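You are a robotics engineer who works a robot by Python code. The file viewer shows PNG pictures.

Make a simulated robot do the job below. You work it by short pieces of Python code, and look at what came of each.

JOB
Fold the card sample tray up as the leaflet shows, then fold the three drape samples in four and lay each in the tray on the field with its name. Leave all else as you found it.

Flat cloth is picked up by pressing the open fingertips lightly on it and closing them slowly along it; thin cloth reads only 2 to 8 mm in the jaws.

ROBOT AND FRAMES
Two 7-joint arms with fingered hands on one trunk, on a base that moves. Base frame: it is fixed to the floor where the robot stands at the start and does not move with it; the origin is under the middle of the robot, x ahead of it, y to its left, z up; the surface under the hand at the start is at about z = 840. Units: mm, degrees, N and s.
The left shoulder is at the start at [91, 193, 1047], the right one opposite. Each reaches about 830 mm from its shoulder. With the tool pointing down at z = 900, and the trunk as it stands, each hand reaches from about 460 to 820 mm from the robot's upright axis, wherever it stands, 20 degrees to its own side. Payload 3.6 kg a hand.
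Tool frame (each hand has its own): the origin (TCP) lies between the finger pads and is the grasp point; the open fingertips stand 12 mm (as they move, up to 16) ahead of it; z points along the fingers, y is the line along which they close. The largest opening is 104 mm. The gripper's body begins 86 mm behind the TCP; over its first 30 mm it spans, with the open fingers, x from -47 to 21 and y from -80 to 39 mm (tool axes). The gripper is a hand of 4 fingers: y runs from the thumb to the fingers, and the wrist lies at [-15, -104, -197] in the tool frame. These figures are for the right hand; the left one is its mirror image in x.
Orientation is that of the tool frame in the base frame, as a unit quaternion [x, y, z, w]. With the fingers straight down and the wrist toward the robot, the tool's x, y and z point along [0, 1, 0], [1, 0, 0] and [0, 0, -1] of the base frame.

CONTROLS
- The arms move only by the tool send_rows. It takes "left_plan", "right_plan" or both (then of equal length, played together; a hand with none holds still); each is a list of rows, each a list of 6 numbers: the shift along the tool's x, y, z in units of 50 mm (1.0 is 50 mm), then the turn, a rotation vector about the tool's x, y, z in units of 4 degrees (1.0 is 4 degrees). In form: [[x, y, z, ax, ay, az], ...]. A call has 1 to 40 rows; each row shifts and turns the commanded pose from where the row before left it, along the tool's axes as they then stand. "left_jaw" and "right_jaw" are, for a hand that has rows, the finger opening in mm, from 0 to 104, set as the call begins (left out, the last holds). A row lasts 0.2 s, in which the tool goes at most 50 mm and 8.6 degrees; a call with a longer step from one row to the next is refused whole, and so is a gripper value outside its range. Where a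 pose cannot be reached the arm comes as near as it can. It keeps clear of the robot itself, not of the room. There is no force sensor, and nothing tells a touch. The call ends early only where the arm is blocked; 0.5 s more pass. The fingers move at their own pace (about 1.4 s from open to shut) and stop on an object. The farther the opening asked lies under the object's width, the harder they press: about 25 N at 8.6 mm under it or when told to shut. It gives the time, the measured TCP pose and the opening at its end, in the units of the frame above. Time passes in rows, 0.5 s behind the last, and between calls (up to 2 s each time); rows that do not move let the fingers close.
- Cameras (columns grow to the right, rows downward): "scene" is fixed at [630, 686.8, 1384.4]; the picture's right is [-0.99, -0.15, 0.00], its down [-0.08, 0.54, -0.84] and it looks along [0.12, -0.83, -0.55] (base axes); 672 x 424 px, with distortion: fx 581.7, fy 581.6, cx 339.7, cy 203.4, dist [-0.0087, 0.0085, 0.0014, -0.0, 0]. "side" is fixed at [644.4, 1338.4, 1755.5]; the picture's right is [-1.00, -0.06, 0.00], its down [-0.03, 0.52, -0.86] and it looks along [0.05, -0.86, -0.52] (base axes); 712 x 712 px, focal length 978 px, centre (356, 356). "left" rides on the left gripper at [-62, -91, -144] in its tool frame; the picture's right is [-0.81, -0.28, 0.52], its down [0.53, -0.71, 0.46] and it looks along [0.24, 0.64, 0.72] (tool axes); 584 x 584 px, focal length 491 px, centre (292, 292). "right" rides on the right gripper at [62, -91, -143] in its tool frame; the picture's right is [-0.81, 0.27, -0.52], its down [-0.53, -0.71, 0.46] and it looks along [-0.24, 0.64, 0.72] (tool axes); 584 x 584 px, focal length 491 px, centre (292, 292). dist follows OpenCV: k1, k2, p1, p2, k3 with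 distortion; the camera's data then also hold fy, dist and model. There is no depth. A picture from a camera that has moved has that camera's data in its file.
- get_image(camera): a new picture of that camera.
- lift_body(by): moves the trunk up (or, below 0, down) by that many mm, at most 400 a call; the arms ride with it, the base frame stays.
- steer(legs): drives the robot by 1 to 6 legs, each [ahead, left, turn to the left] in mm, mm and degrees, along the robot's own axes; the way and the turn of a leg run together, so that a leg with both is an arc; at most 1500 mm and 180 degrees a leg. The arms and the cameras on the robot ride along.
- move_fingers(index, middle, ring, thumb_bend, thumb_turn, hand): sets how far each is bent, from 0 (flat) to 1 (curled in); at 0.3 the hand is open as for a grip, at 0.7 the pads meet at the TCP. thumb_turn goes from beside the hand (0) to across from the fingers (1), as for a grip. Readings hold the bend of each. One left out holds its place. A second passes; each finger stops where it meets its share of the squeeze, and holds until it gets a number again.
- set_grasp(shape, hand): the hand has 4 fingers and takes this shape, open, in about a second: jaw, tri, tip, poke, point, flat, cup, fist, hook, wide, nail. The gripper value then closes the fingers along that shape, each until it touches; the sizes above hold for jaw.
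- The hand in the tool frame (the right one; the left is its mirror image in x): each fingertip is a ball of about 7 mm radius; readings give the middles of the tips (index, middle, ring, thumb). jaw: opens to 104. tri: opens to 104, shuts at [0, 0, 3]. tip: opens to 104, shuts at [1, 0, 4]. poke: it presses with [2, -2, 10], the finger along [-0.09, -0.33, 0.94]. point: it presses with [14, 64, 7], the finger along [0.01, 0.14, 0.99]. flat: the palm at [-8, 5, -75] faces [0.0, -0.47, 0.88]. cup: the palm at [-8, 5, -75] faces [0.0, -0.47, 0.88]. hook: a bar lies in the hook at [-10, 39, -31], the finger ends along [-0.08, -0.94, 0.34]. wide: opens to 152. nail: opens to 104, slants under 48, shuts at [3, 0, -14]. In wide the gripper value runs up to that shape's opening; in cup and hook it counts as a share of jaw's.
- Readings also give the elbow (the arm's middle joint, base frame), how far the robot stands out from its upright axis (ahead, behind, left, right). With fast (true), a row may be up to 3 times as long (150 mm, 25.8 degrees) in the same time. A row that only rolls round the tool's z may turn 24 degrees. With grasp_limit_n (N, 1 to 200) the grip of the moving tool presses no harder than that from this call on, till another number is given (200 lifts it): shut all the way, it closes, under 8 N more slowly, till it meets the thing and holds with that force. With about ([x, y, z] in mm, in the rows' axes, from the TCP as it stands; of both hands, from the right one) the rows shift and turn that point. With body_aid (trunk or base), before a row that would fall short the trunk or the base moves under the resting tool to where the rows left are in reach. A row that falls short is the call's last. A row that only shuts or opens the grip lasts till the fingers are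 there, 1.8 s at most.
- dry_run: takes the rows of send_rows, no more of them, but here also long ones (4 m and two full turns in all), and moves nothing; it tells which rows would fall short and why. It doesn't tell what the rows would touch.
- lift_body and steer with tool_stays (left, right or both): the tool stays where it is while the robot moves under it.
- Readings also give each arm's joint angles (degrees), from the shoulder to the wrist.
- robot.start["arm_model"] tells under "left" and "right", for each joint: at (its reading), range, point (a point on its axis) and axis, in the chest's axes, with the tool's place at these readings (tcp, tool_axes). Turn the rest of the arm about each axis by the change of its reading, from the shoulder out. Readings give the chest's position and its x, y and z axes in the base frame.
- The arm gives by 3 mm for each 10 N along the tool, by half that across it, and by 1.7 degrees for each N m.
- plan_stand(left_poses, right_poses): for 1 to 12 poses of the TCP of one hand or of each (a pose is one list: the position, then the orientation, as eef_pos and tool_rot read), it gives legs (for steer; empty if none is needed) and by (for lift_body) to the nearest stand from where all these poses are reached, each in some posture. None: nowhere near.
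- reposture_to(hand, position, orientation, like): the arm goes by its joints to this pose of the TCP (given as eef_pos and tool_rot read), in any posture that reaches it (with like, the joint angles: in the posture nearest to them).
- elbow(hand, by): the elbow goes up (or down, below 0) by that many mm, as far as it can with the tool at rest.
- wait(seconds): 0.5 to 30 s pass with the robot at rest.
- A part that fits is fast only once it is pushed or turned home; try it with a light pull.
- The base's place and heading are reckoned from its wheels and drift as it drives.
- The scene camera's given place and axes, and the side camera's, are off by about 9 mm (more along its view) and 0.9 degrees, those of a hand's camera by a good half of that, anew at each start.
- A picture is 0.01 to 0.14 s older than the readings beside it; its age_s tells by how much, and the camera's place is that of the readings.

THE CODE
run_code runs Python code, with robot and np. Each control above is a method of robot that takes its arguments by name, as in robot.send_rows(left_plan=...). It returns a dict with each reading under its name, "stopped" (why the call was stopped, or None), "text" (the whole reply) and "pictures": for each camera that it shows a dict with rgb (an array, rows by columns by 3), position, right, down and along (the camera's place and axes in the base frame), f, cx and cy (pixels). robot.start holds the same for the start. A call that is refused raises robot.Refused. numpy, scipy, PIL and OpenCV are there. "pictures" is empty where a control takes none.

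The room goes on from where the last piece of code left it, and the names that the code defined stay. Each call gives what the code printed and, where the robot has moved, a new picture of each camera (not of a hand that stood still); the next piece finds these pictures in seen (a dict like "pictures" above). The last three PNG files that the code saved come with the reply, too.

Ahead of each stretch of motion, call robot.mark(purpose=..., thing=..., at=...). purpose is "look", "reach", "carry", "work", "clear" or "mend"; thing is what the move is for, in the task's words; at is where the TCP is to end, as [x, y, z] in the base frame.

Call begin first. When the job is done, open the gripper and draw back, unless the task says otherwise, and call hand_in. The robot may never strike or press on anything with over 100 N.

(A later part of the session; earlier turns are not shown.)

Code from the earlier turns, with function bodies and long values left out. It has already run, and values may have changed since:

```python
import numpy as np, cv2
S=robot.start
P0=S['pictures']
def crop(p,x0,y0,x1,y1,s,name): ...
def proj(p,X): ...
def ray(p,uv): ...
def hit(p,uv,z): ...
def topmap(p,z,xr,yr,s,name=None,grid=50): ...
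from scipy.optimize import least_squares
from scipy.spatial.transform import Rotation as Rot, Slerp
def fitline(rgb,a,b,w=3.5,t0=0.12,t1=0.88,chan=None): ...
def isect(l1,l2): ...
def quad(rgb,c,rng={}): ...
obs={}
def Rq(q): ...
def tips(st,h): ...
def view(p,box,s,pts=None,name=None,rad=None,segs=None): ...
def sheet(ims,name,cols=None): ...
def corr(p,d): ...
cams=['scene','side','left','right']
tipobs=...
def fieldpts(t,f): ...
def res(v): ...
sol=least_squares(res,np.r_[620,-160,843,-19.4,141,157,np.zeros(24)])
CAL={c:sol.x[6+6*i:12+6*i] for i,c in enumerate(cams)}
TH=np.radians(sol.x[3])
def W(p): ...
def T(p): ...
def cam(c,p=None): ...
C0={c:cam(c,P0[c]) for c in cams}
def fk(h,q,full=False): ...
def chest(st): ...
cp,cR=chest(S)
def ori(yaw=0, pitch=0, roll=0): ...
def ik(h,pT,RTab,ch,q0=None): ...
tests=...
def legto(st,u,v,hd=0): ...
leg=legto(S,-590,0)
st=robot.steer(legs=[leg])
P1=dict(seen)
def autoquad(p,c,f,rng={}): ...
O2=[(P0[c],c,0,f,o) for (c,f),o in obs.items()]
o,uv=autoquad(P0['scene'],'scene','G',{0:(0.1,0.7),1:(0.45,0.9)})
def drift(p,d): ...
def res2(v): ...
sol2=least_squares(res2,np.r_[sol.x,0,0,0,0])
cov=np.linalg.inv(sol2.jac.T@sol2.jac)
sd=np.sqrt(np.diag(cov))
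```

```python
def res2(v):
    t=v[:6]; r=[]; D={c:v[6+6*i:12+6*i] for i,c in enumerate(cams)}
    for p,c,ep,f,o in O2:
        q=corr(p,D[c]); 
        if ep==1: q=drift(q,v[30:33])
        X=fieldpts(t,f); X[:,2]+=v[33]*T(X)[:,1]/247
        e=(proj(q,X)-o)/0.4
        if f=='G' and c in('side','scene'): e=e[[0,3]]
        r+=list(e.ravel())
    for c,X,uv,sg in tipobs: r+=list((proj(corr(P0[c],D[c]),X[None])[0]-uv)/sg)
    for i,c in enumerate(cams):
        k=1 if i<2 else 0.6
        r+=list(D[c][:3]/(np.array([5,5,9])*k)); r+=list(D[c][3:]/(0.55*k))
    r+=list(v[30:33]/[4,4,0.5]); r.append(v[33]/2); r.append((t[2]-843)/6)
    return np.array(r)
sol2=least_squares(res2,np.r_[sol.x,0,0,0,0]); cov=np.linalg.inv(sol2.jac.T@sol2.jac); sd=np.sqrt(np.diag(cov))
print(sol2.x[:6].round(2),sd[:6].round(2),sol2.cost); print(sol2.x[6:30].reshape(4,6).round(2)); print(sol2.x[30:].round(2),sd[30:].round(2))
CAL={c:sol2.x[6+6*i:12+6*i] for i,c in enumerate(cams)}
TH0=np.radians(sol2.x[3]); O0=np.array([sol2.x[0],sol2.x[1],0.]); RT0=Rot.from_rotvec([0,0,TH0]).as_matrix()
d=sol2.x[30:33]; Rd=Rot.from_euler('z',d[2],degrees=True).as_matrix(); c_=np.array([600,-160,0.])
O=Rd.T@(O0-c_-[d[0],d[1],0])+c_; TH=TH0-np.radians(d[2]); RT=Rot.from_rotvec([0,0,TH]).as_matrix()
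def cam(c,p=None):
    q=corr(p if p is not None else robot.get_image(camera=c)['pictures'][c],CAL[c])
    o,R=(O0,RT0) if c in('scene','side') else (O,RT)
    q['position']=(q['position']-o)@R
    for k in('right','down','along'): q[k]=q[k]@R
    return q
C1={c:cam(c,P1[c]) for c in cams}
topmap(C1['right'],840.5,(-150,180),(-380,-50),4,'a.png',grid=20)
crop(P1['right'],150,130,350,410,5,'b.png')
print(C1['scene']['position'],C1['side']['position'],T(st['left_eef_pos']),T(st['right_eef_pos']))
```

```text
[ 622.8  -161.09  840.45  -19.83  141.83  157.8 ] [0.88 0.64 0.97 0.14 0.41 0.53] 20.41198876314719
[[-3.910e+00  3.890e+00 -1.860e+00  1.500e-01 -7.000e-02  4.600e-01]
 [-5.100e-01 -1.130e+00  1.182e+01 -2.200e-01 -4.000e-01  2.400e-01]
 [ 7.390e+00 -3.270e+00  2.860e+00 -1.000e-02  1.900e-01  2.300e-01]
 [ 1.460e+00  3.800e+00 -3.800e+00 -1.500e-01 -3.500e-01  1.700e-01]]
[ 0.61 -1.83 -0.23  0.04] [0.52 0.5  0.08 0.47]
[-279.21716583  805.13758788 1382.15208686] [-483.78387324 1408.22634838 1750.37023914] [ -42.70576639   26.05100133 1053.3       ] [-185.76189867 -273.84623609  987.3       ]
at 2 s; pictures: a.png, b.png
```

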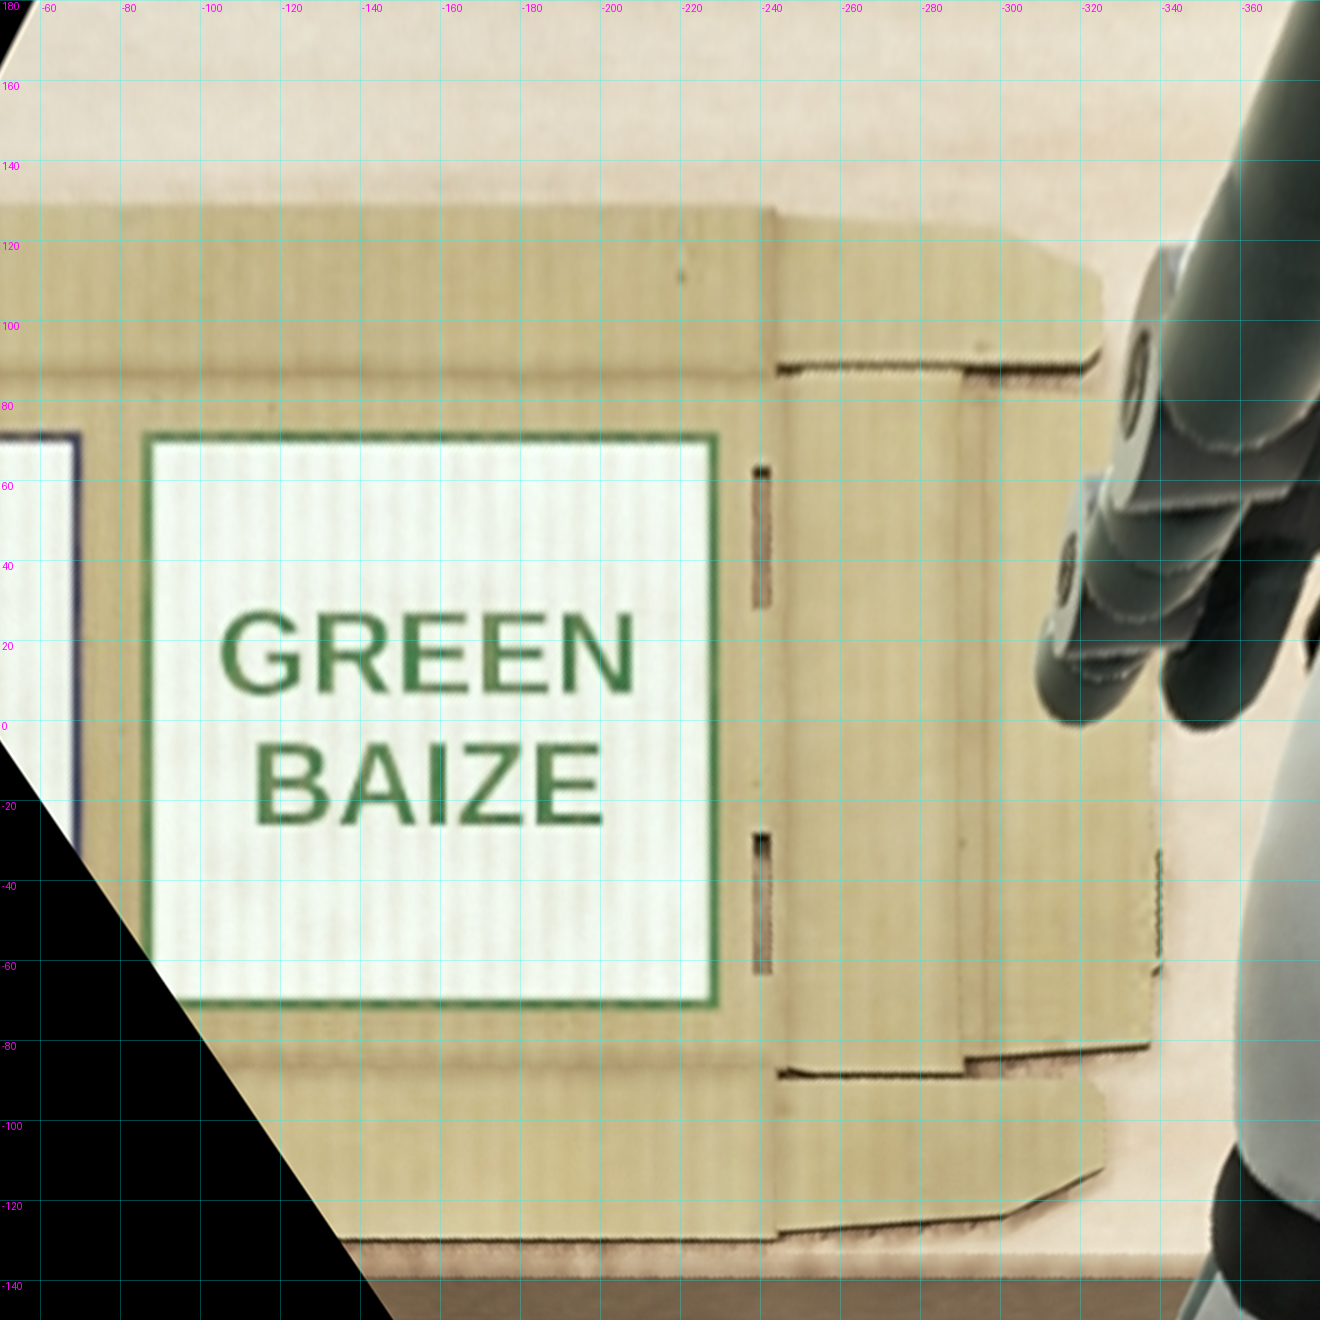

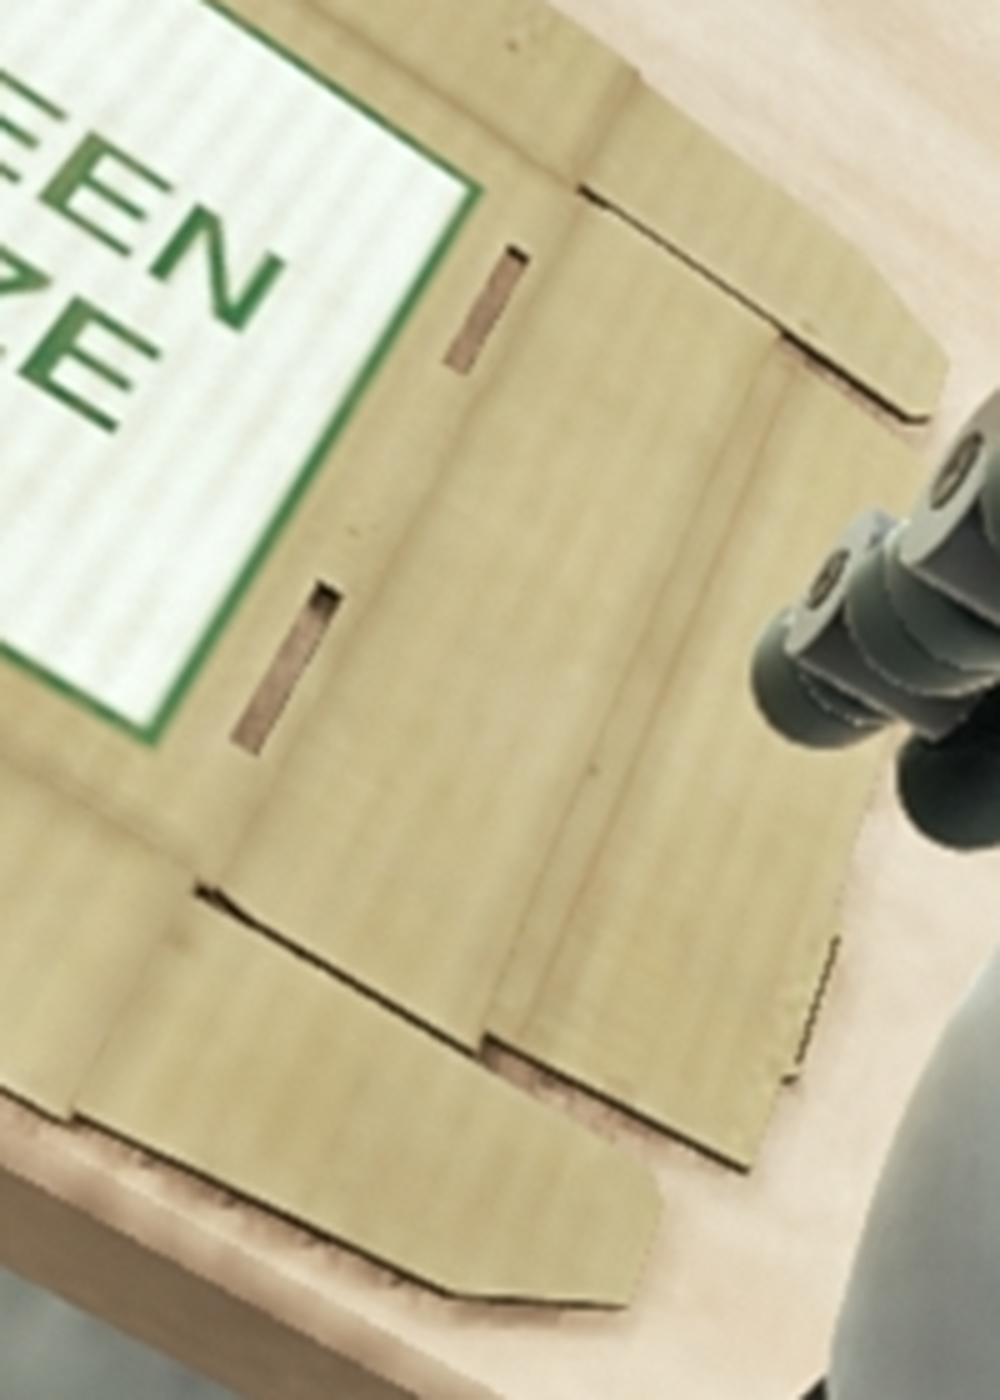

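```python
from scipy.interpolate import PchipInterpolator
from scipy.spatial.transform import RotationSpline
CMD={}
def meas(h,s=None):
    s=s or st; return T(s[h+'_eef_pos']),RT.T@Rq(s[h+'_tool_rot'])
def sync(hs=('left','right')):
    for h in hs: CMD[h]=meas(h)
sync()
def path(h,wps,start=None):
    # wps: (pos,R,nrows); smooth interpolation through them
    p0,R0=start or CMD[h]; ts=[0];P=[p0];Rs=[R0]
    for p,R,n in wps:
        ts.append(ts[-1]+n); P.append(P[-1] if p is None else np.array(p,float)); Rs.append(Rs[-1] if R is None else R)
    tt=np.arange(1,ts[-1]+1)
    PP=PchipInterpolator(ts,np.array(P))(tt) if len(ts)>2 else np.array([P[0]+(P[1]-P[0])*t/ts[1] for t in tt])
    RR=Slerp(ts,Rot.from_matrix(Rs))(tt).as_matrix()
    return list(zip(PP,RR))
def rows(h,poses):
    p0,R0=CMD[h]; out=[]
    for p,R in poses:
        out.append([float(x) for x in np.r_[R0.T@(p-p0)/50,np.degrees(Rot.from_matrix(R0.T@R).as_rotvec())/4]]); p0,R0=p,R
    return out
def tipsT(h,s=None):
    s=s or st; p,R=meas(h,s); return p+np.array(s[h+'_fingertips'])@R.T
def report(hs=('left','right')):
    print('t',st['t'],'stopped',st['stopped'])
    for h in hs:
        p,R=meas(h); e=np.degrees(Rot.from_matrix(R@CMD[h][1].T).as_rotvec())
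        print(h,'pos',p.round(1),'err',(p-CMD[h][0]).round(1),'rot err',e.round(1),'open',st[h+'_opening'],'q',st[h+'_joint angles'])
        print('   tips',tipsT(h).round(1).tolist(),'tool',st[h+'_fingertips'])
    known=('t:','left_','right_','trunk','robot x','stands','chest')
    for l in st['text'].split('\n'):
        if not l.startswith(known): print('>>',l)
def go(L=None,R=None,lj=None,rj=None,dry=False,quiet=False,**kw):
    global st
    PS={h:x for h,x in(('left',L),('right',R)) if x is not None}
    PS={h:(path(h,x) if len(x[0])==3 else list(x)) for h,x in PS.items()}
    n=max(len(x) for x in PS.values()); a=dict(kw)
    for h in PS:
        PS[h]+= [PS[h][-1]]*(n-len(PS[h])); r=rows(h,PS[h]); a[h+'_plan']=r; r=np.array(r)
        m=(np.linalg.norm(r[:,:3],axis=1).max()*50,np.linalg.norm(r[:,3:],axis=1).max()*4)
        if dry or m[0]>50 or m[1]>8.6: print(h,'rows',n,'max step',np.round(m,1))
    if dry:
        r=robot.dry_run(**{k:v for k,v in a.items() if k.endswith('_plan')}); print(r['text']); return r
    if lj is not None: a['left_jaw']=float(lj)
    if rj is not None: a['right_jaw']=float(rj)
    st=robot.send_rows(**a)
    for h in PS: CMD[h]=PS[h][-1]
    if not quiet: report(PS.keys())
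    return st
def mark(purpose,thing,p): robot.mark(purpose=purpose,thing=thing,at=[float(x) for x in W(p).round()])
ZC=840.5; ZT=839
Lw=[((112,60,875),ori(0,10),9)]
Rw=[((-40,-120,900),ori(75,0),10),((0,-90,862),ori(85,0),4)]
go(Lw,Rw,dry=True)
```

```text
left rows 14 max step [26.5  1.1]
right rows 14 max step [28.2  7.5]
every row is in reach
left fingertips at the last pose, as now bent (base frame): [[800.0, -163.0, 862.0], [806.0, -148.0, 861.0], [813.0, -132.0, 865.0], [693.0, -119.0, 883.0]]
right fingertips at the last pose, as now bent (base frame): [[611.0, -189.0, 859.0], [627.0, -195.0, 858.0], [642.0, -202.0, 862.0], [567.0, -298.0, 860.0]]
at 2 s; pictures: scene, side
```

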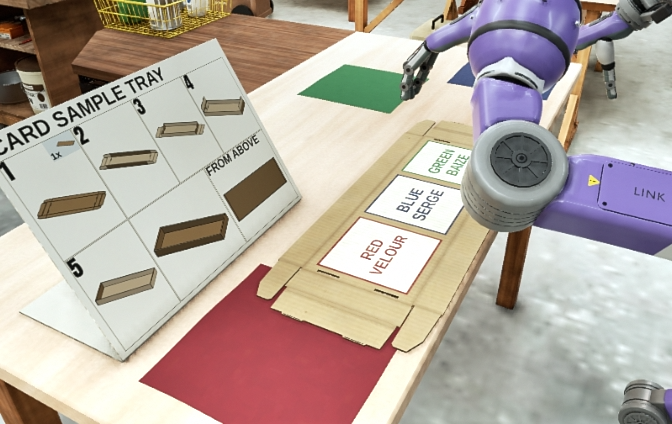

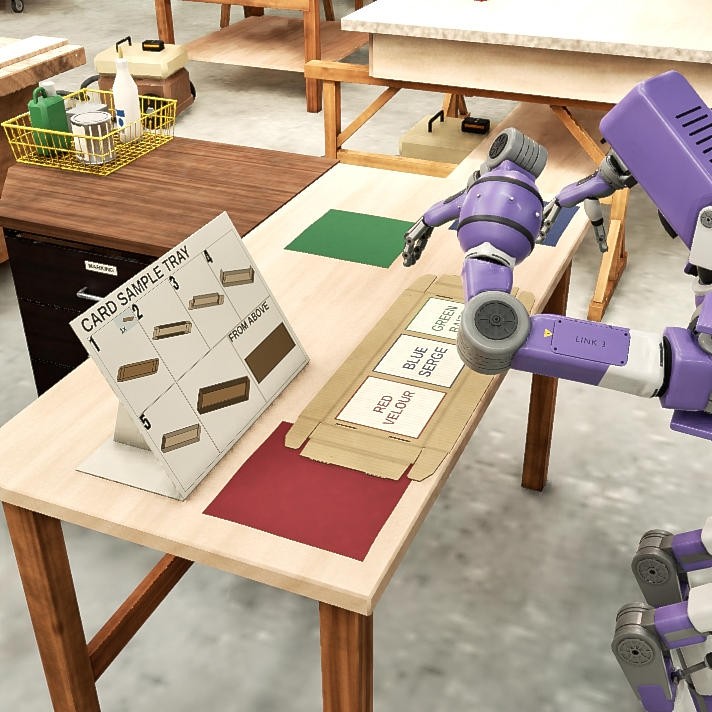

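```python
mark('reach','card sample tray, far long wall',(110,70,868))
st=robot.set_grasp(shape='nail',hand='left'); print(st['left_opening'],st['left_fingertips'],st['left_bend'])
Lw=[((110,70,868),ori(0,10),12)]
Rw=[((-40,-120,900),ori(75,0),10),((0,-95,862),ori(85,0),4)]
go(Lw,Rw,lj=40)
```

```text
103.1 [[-0.9, 58.2, 2.3], [9.3, -3.5, -46.2], [25.0, -7.3, -51.9], [0.1, -59.0, 2.2]] [0.31, 0.92, 0.93, 0.3, 0.97]
t 5.7 stopped None
left pos [110.2  72.8 867.9] err [ 0.2  2.8 -0.1] rot err [-0.1  0.2  0.2] open 40.2 q [119.8, 17.4, -71.2, 62.6, 58.8, -82.5, 42.6]
   tips [[139.2, 71.6, 877.6], [115.8, 81.9, 914.2], [113.6, 97.7, 924.4], [85.9, 72.0, 887.2]] tool [[-1.3, 26.8, -14.7], [9.0, -2.6, -46.6], [24.8, -6.6, -56.3], [-0.7, -27.3, -14.7]]
right pos [-4.000e-01 -9.530e+01  8.615e+02] err [-0.4 -0.3 -0.5] rot err [0.1 0.2 0.1] open 103.4 q [-39.4, 143.2, 67.4, 79.5, 136.2, -56.4, -59.0]
   tips [[-1.4, -36.9, 858.1], [15.0, -37.4, 857.4], [33.3, -38.8, 861.7], [-5.2, -154.5, 859.8]] tool [[5.9, 58.1, 3.5], [-10.5, 59.0, 4.1], [-28.8, 59.2, -0.3], [-0.3, -59.4, 1.6]]
>> left joints allow a turn about the tool's z of: [60.0, -50.0]
>> right joints allow a turn about the tool's z of: [40.0, -10.0]
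at 6 s; pictures: scene, right, left, side
```

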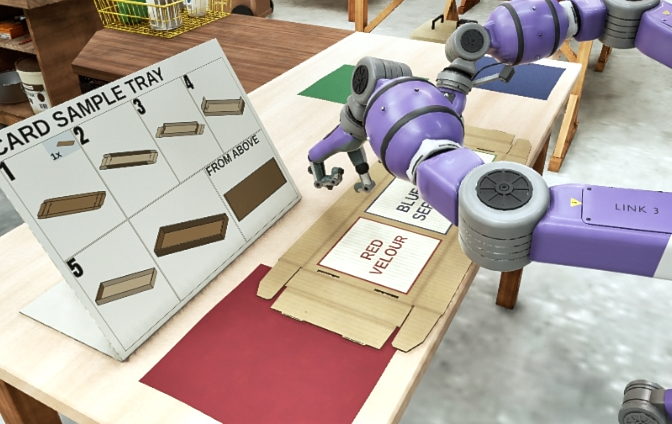

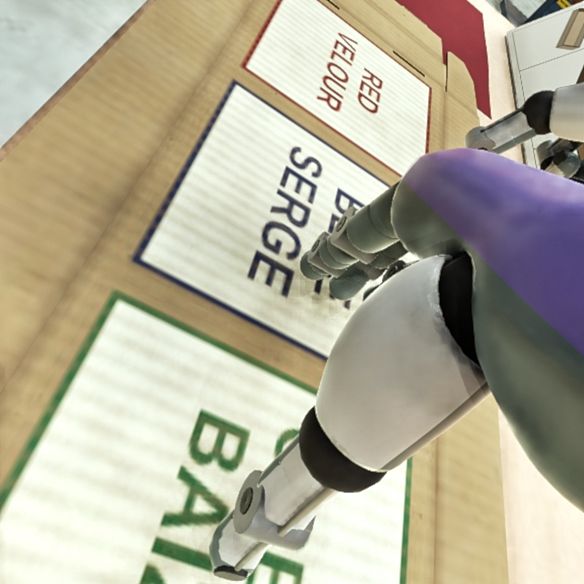

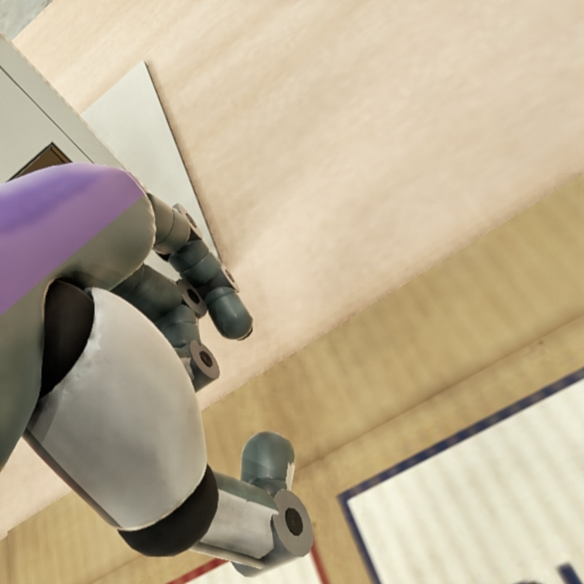

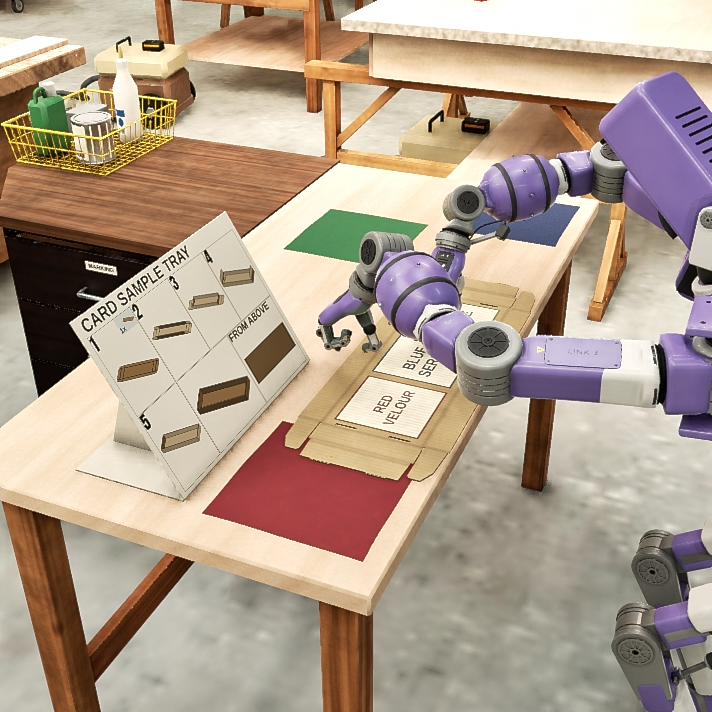

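```python
sync(['left'])
def look(): 
    global CC
    CC={c:cam(c) for c in cams}; return CC
def around(p,X,half,s,**k):
    u=proj(p,np.array([X],float))[0]; x0=int(u[0]-half); y0=int(u[1]-half)
    return view(p,(x0,y0,x0+2*half,y0+2*half),s,**k)
look(); tl=tipsT('left')
edge=[[(130,-240,ZC),(130,240,ZC)],[(87,-240,ZC),(87,240,ZC)]]
sheet([around(CC['scene'],tl[[0,3]].mean(0),42,9,pts=tl[[0,3]],rad=7),around(CC['side'],tl[[0,3]].mean(0),42,9,pts=tl[[0,3]],rad=7),around(CC['left'],tl[0],63,6,pts=tl[[0,3]],rad=7,segs=edge),around(CC['right'],tl[3],42,9,pts=tl[[0,3]],rad=7)],'a.png',2)
```

```text
at 6 s; pictures: a.png
```

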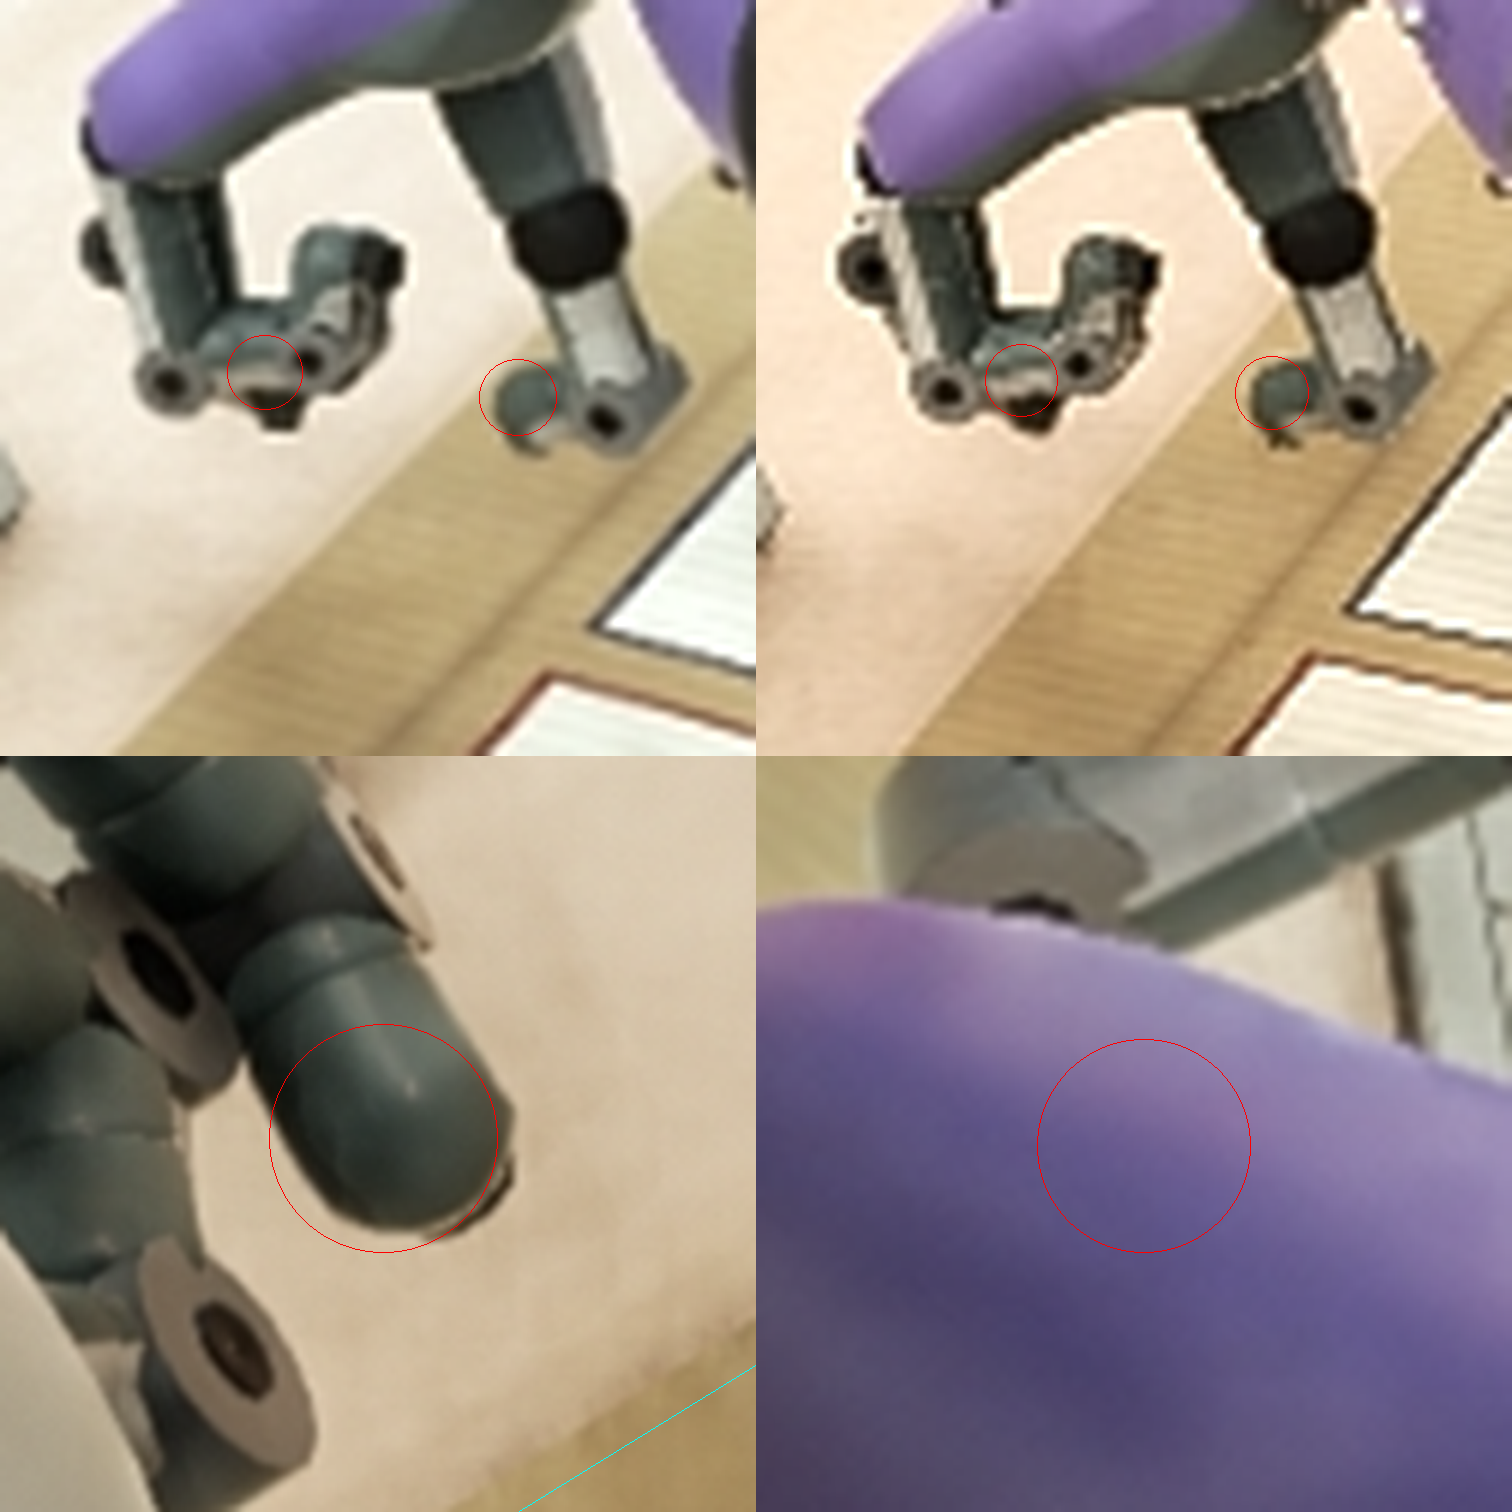

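```python
def rect(u0,u1,v0,v1,z): return [(u0,v0,z),(u1,v0,z),(u1,v1,z),(u0,v1,z),(u0,v0,z)]
FS=[rect(-70.9,70.9,c-70.9,c+70.9,ZC) for c in(157.8,0,-157.8)]
EG=[[(u,-200,ZC),(u,240,ZC)] for u in(130,87,-87,-130)]
sheet([view(CC['left'],(150,150,584,584),2.5,segs=FS[:2]+[[(u,-100,ZC),(u,240,ZC)] for u in(130,87)]),view(CC['right'],(0,0,584,584),2,segs=FS+EG)],'a.png')
topmap(CC['left'],ZC,(30,200),(-80,140),5,'b.png',grid=10)
```

```text
at 6 s; pictures: b.png
```

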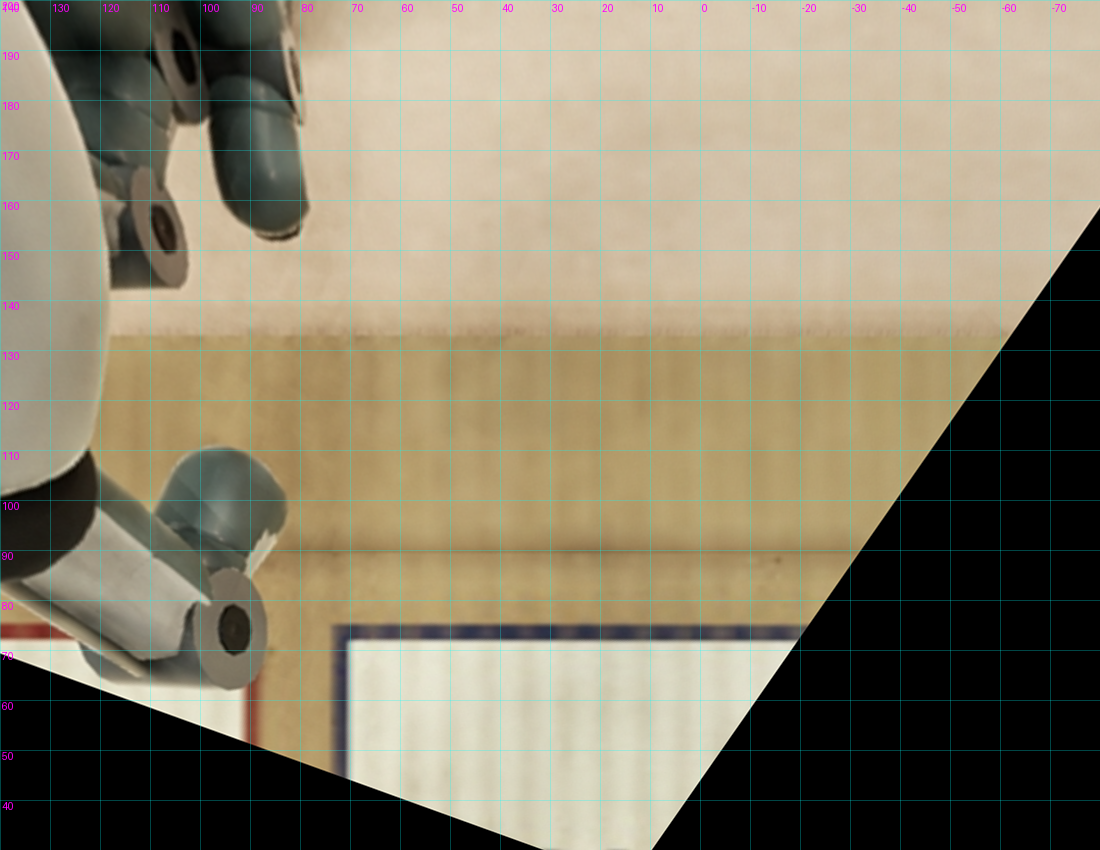

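```python
mark('reach','card sample tray, far long wall',(117,73,838))
go([((117,72.8,846),None,3),((117,72.8,838),None,3)],[((0,-95,853),None,3),((0,-95,849.5),None,3)])
look(); tl=tipsT('left')
sheet([around(CC['scene'],tl[[0,3]].mean(0),42,9,pts=tl[[0,3]],rad=7),around(CC['left'],tl[0],63,6,pts=tl[[0,3]],rad=7)],'d.png',2)
```

```text
t 7.2 stopped None
left pos [116.5  71.2 838.5] err [-0.5 -1.6  0.5] rot err [ 0.  -0.2 -0. ] open 40.2 q [117.2, 16.2, -71.7, 59.7, 57.0, -79.2, 41.9]
   tips [[145.4, 70.0, 848.3], [122.0, 80.3, 884.8], [119.7, 96.1, 895.1], [92.2, 70.4, 857.7]] tool [[-1.3, 26.8, -14.7], [9.0, -2.6, -46.6], [24.8, -6.6, -56.3], [-0.7, -27.3, -14.7]]
right pos [  1.1 -94.4 854.1] err [1.1 0.6 4.6] rot err [ 0.7 -0.4 -0.1] open 103.3 q [-40.6, 143.0, 67.6, 79.5, 136.2, -55.0, -59.8]
   tips [[0.4, -36.0, 851.3], [17.4, -38.0, 850.6], [35.0, -38.1, 855.3], [-3.9, -153.6, 851.7]] tool [[5.9, 58.1, 3.5], [-11.2, 57.6, 4.3], [-28.8, 59.2, -0.3], [-0.3, -59.4, 1.6]]
>> left joints allow a turn about the tool's z of: [50.0, -50.0]
>> right joints allow a turn about the tool's z of: [40.0, -10.0]
at 7 s; pictures: scene, right, left, side, d.png
```

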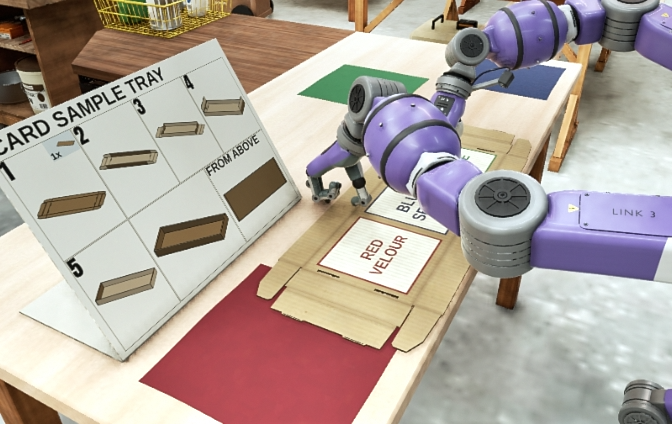

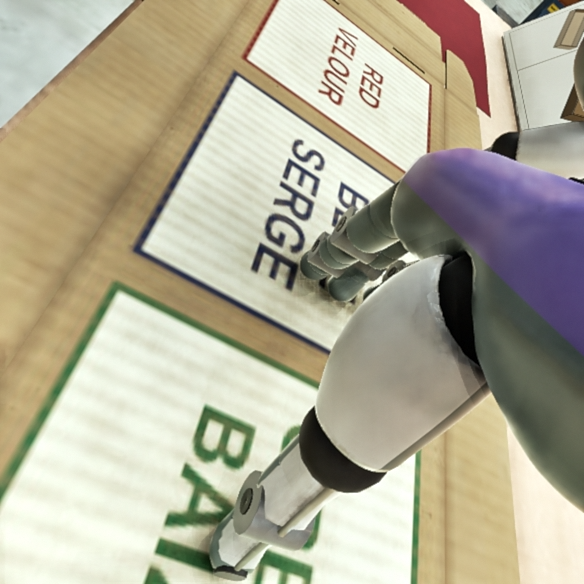

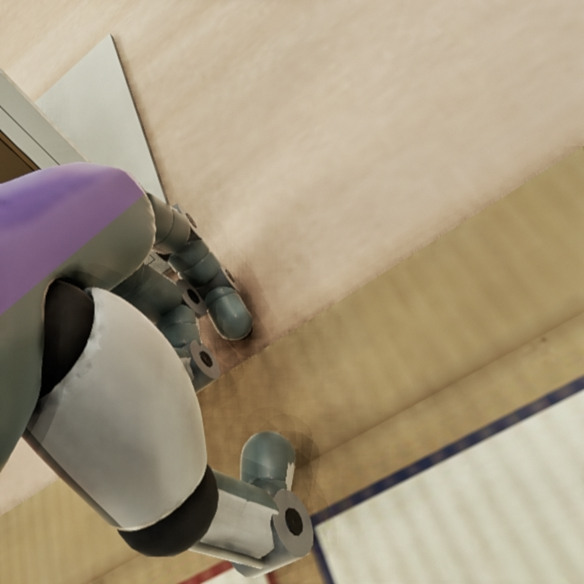

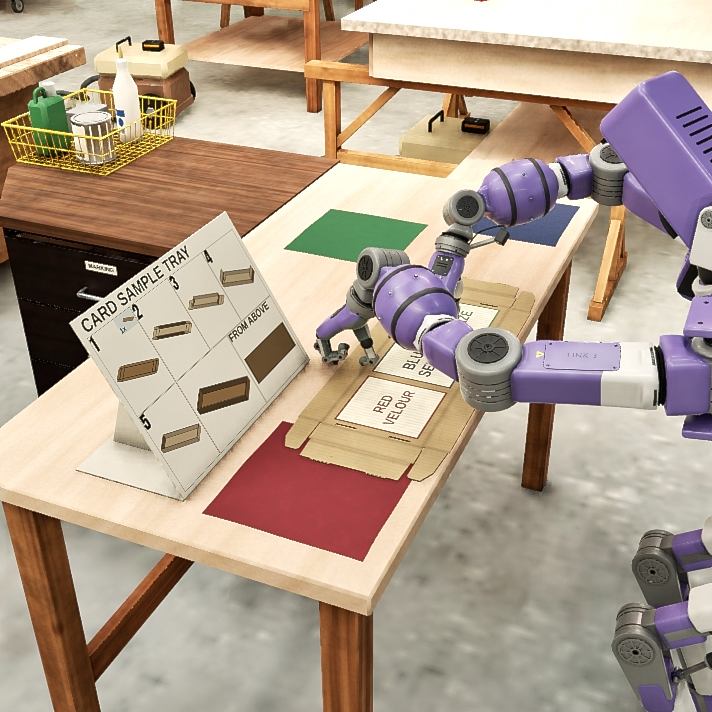

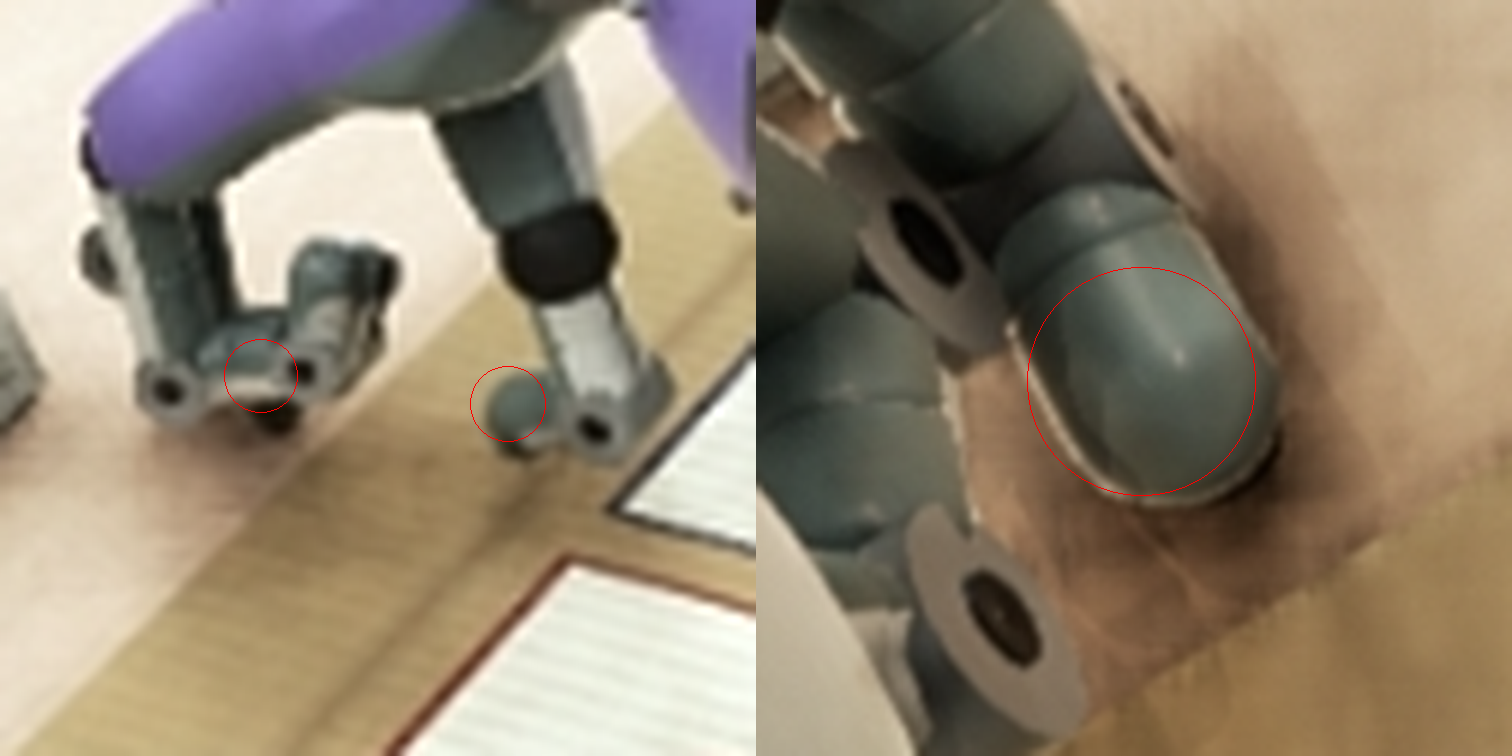

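```python
mark('work','card sample tray, far long wall',(105,73,837))
go([((116,72.8,836.5),None,1),((105,72.8,836.5),None,4)])
look(); tl=tipsT('left')
sheet([around(CC['scene'],tl[[0,3]].mean(0),42,9,pts=tl[[0,3]],rad=7),around(CC['left'],tl[0],63,6,pts=tl[[0,3]],rad=7)],'e.png',2)
topmap(CC['left'],ZC,(30,200),(-80,140),4,'f.png',grid=10)
```

```text
t 8.7 stopped None
left pos [104.9  71.3 837.5] err [-0.1 -1.5  1. ] rot err [-0.1 -0.5  0.1] open 41.2 q [116.3, 18.3, -71.6, 65.1, 56.4, -80.4, 44.6]
   tips [[135.2, 70.7, 846.4], [110.1, 80.5, 883.8], [107.7, 96.3, 894.0], [80.4, 70.5, 856.6]] tool [[-0.8, 28.4, -13.9], [9.0, -2.6, -46.6], [24.8, -6.6, -56.3], [-0.7, -27.3, -14.7]]
>> left joints allow a turn about the tool's z of: [60.0, -60.0]
at 9 s; pictures: scene, left, side, e.png, f.png
```

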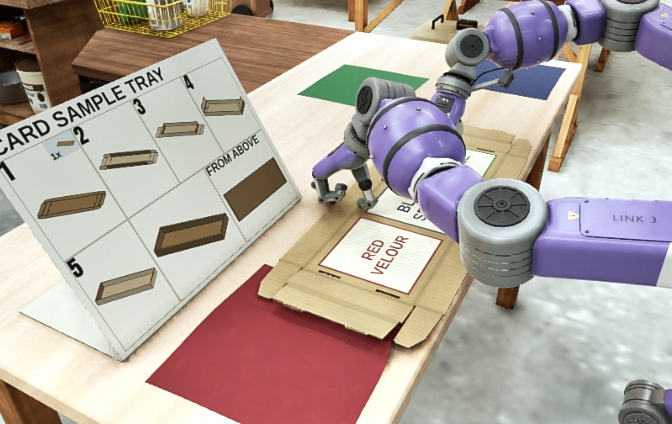

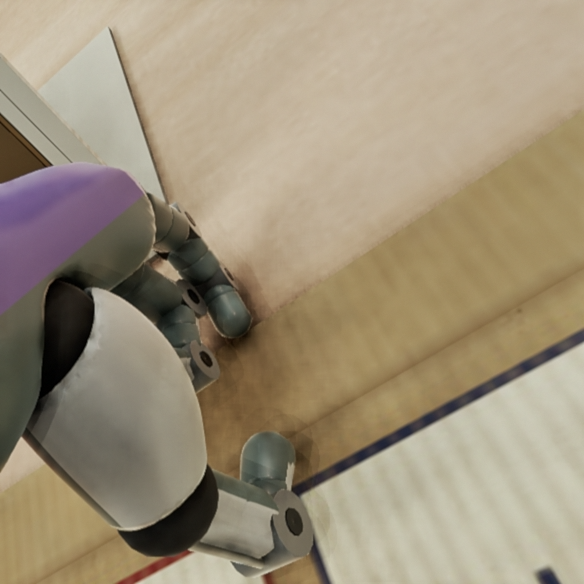

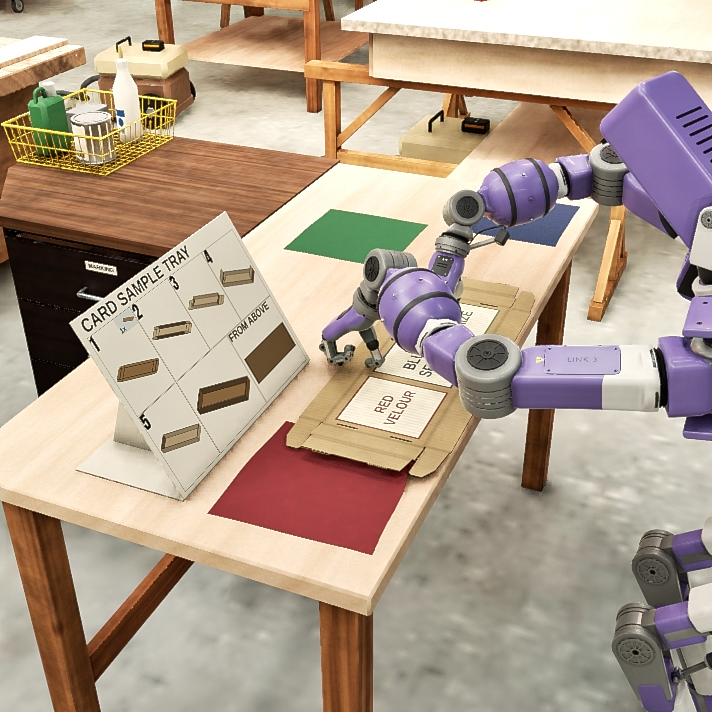

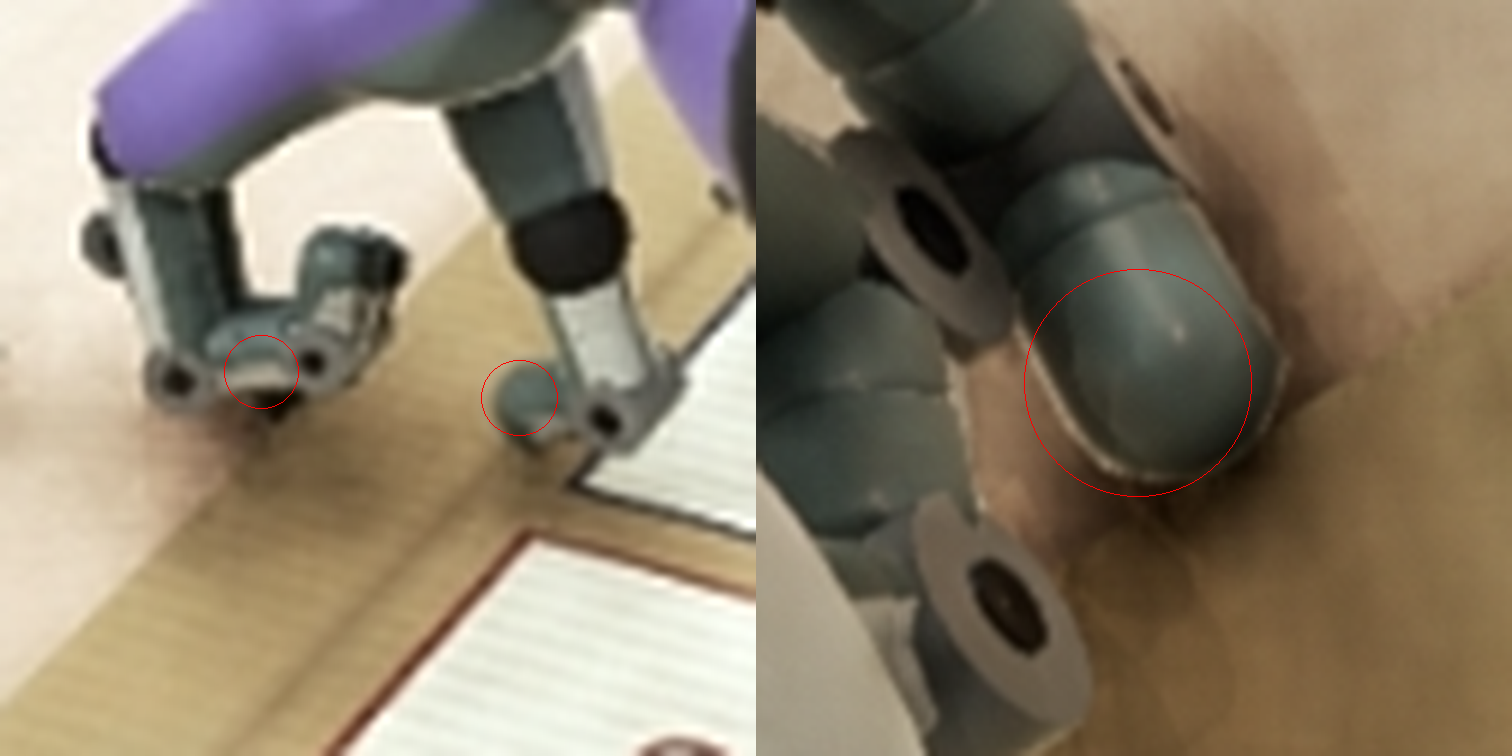

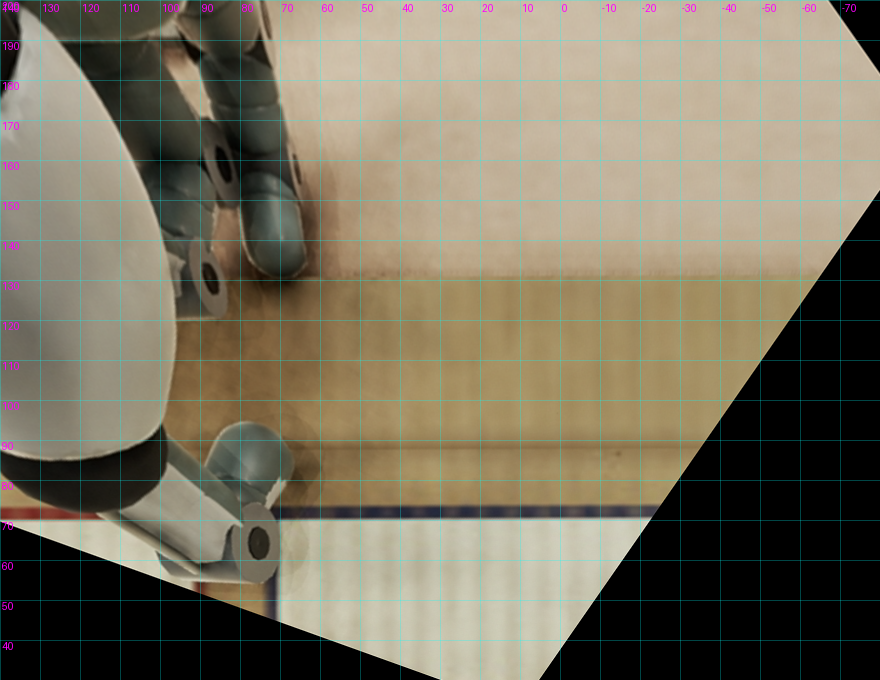

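```python
view(CC['scene'],(130,220,470,424),4.5,name='g.png')
view(CC['side'],(190,380,470,570),5,name='h.png')
topmap(CC['side'],840,(-160,200),(150,560),3,'i.png',grid=50)
```

```text
at 9 s; pictures: g.png, h.png, i.png
```

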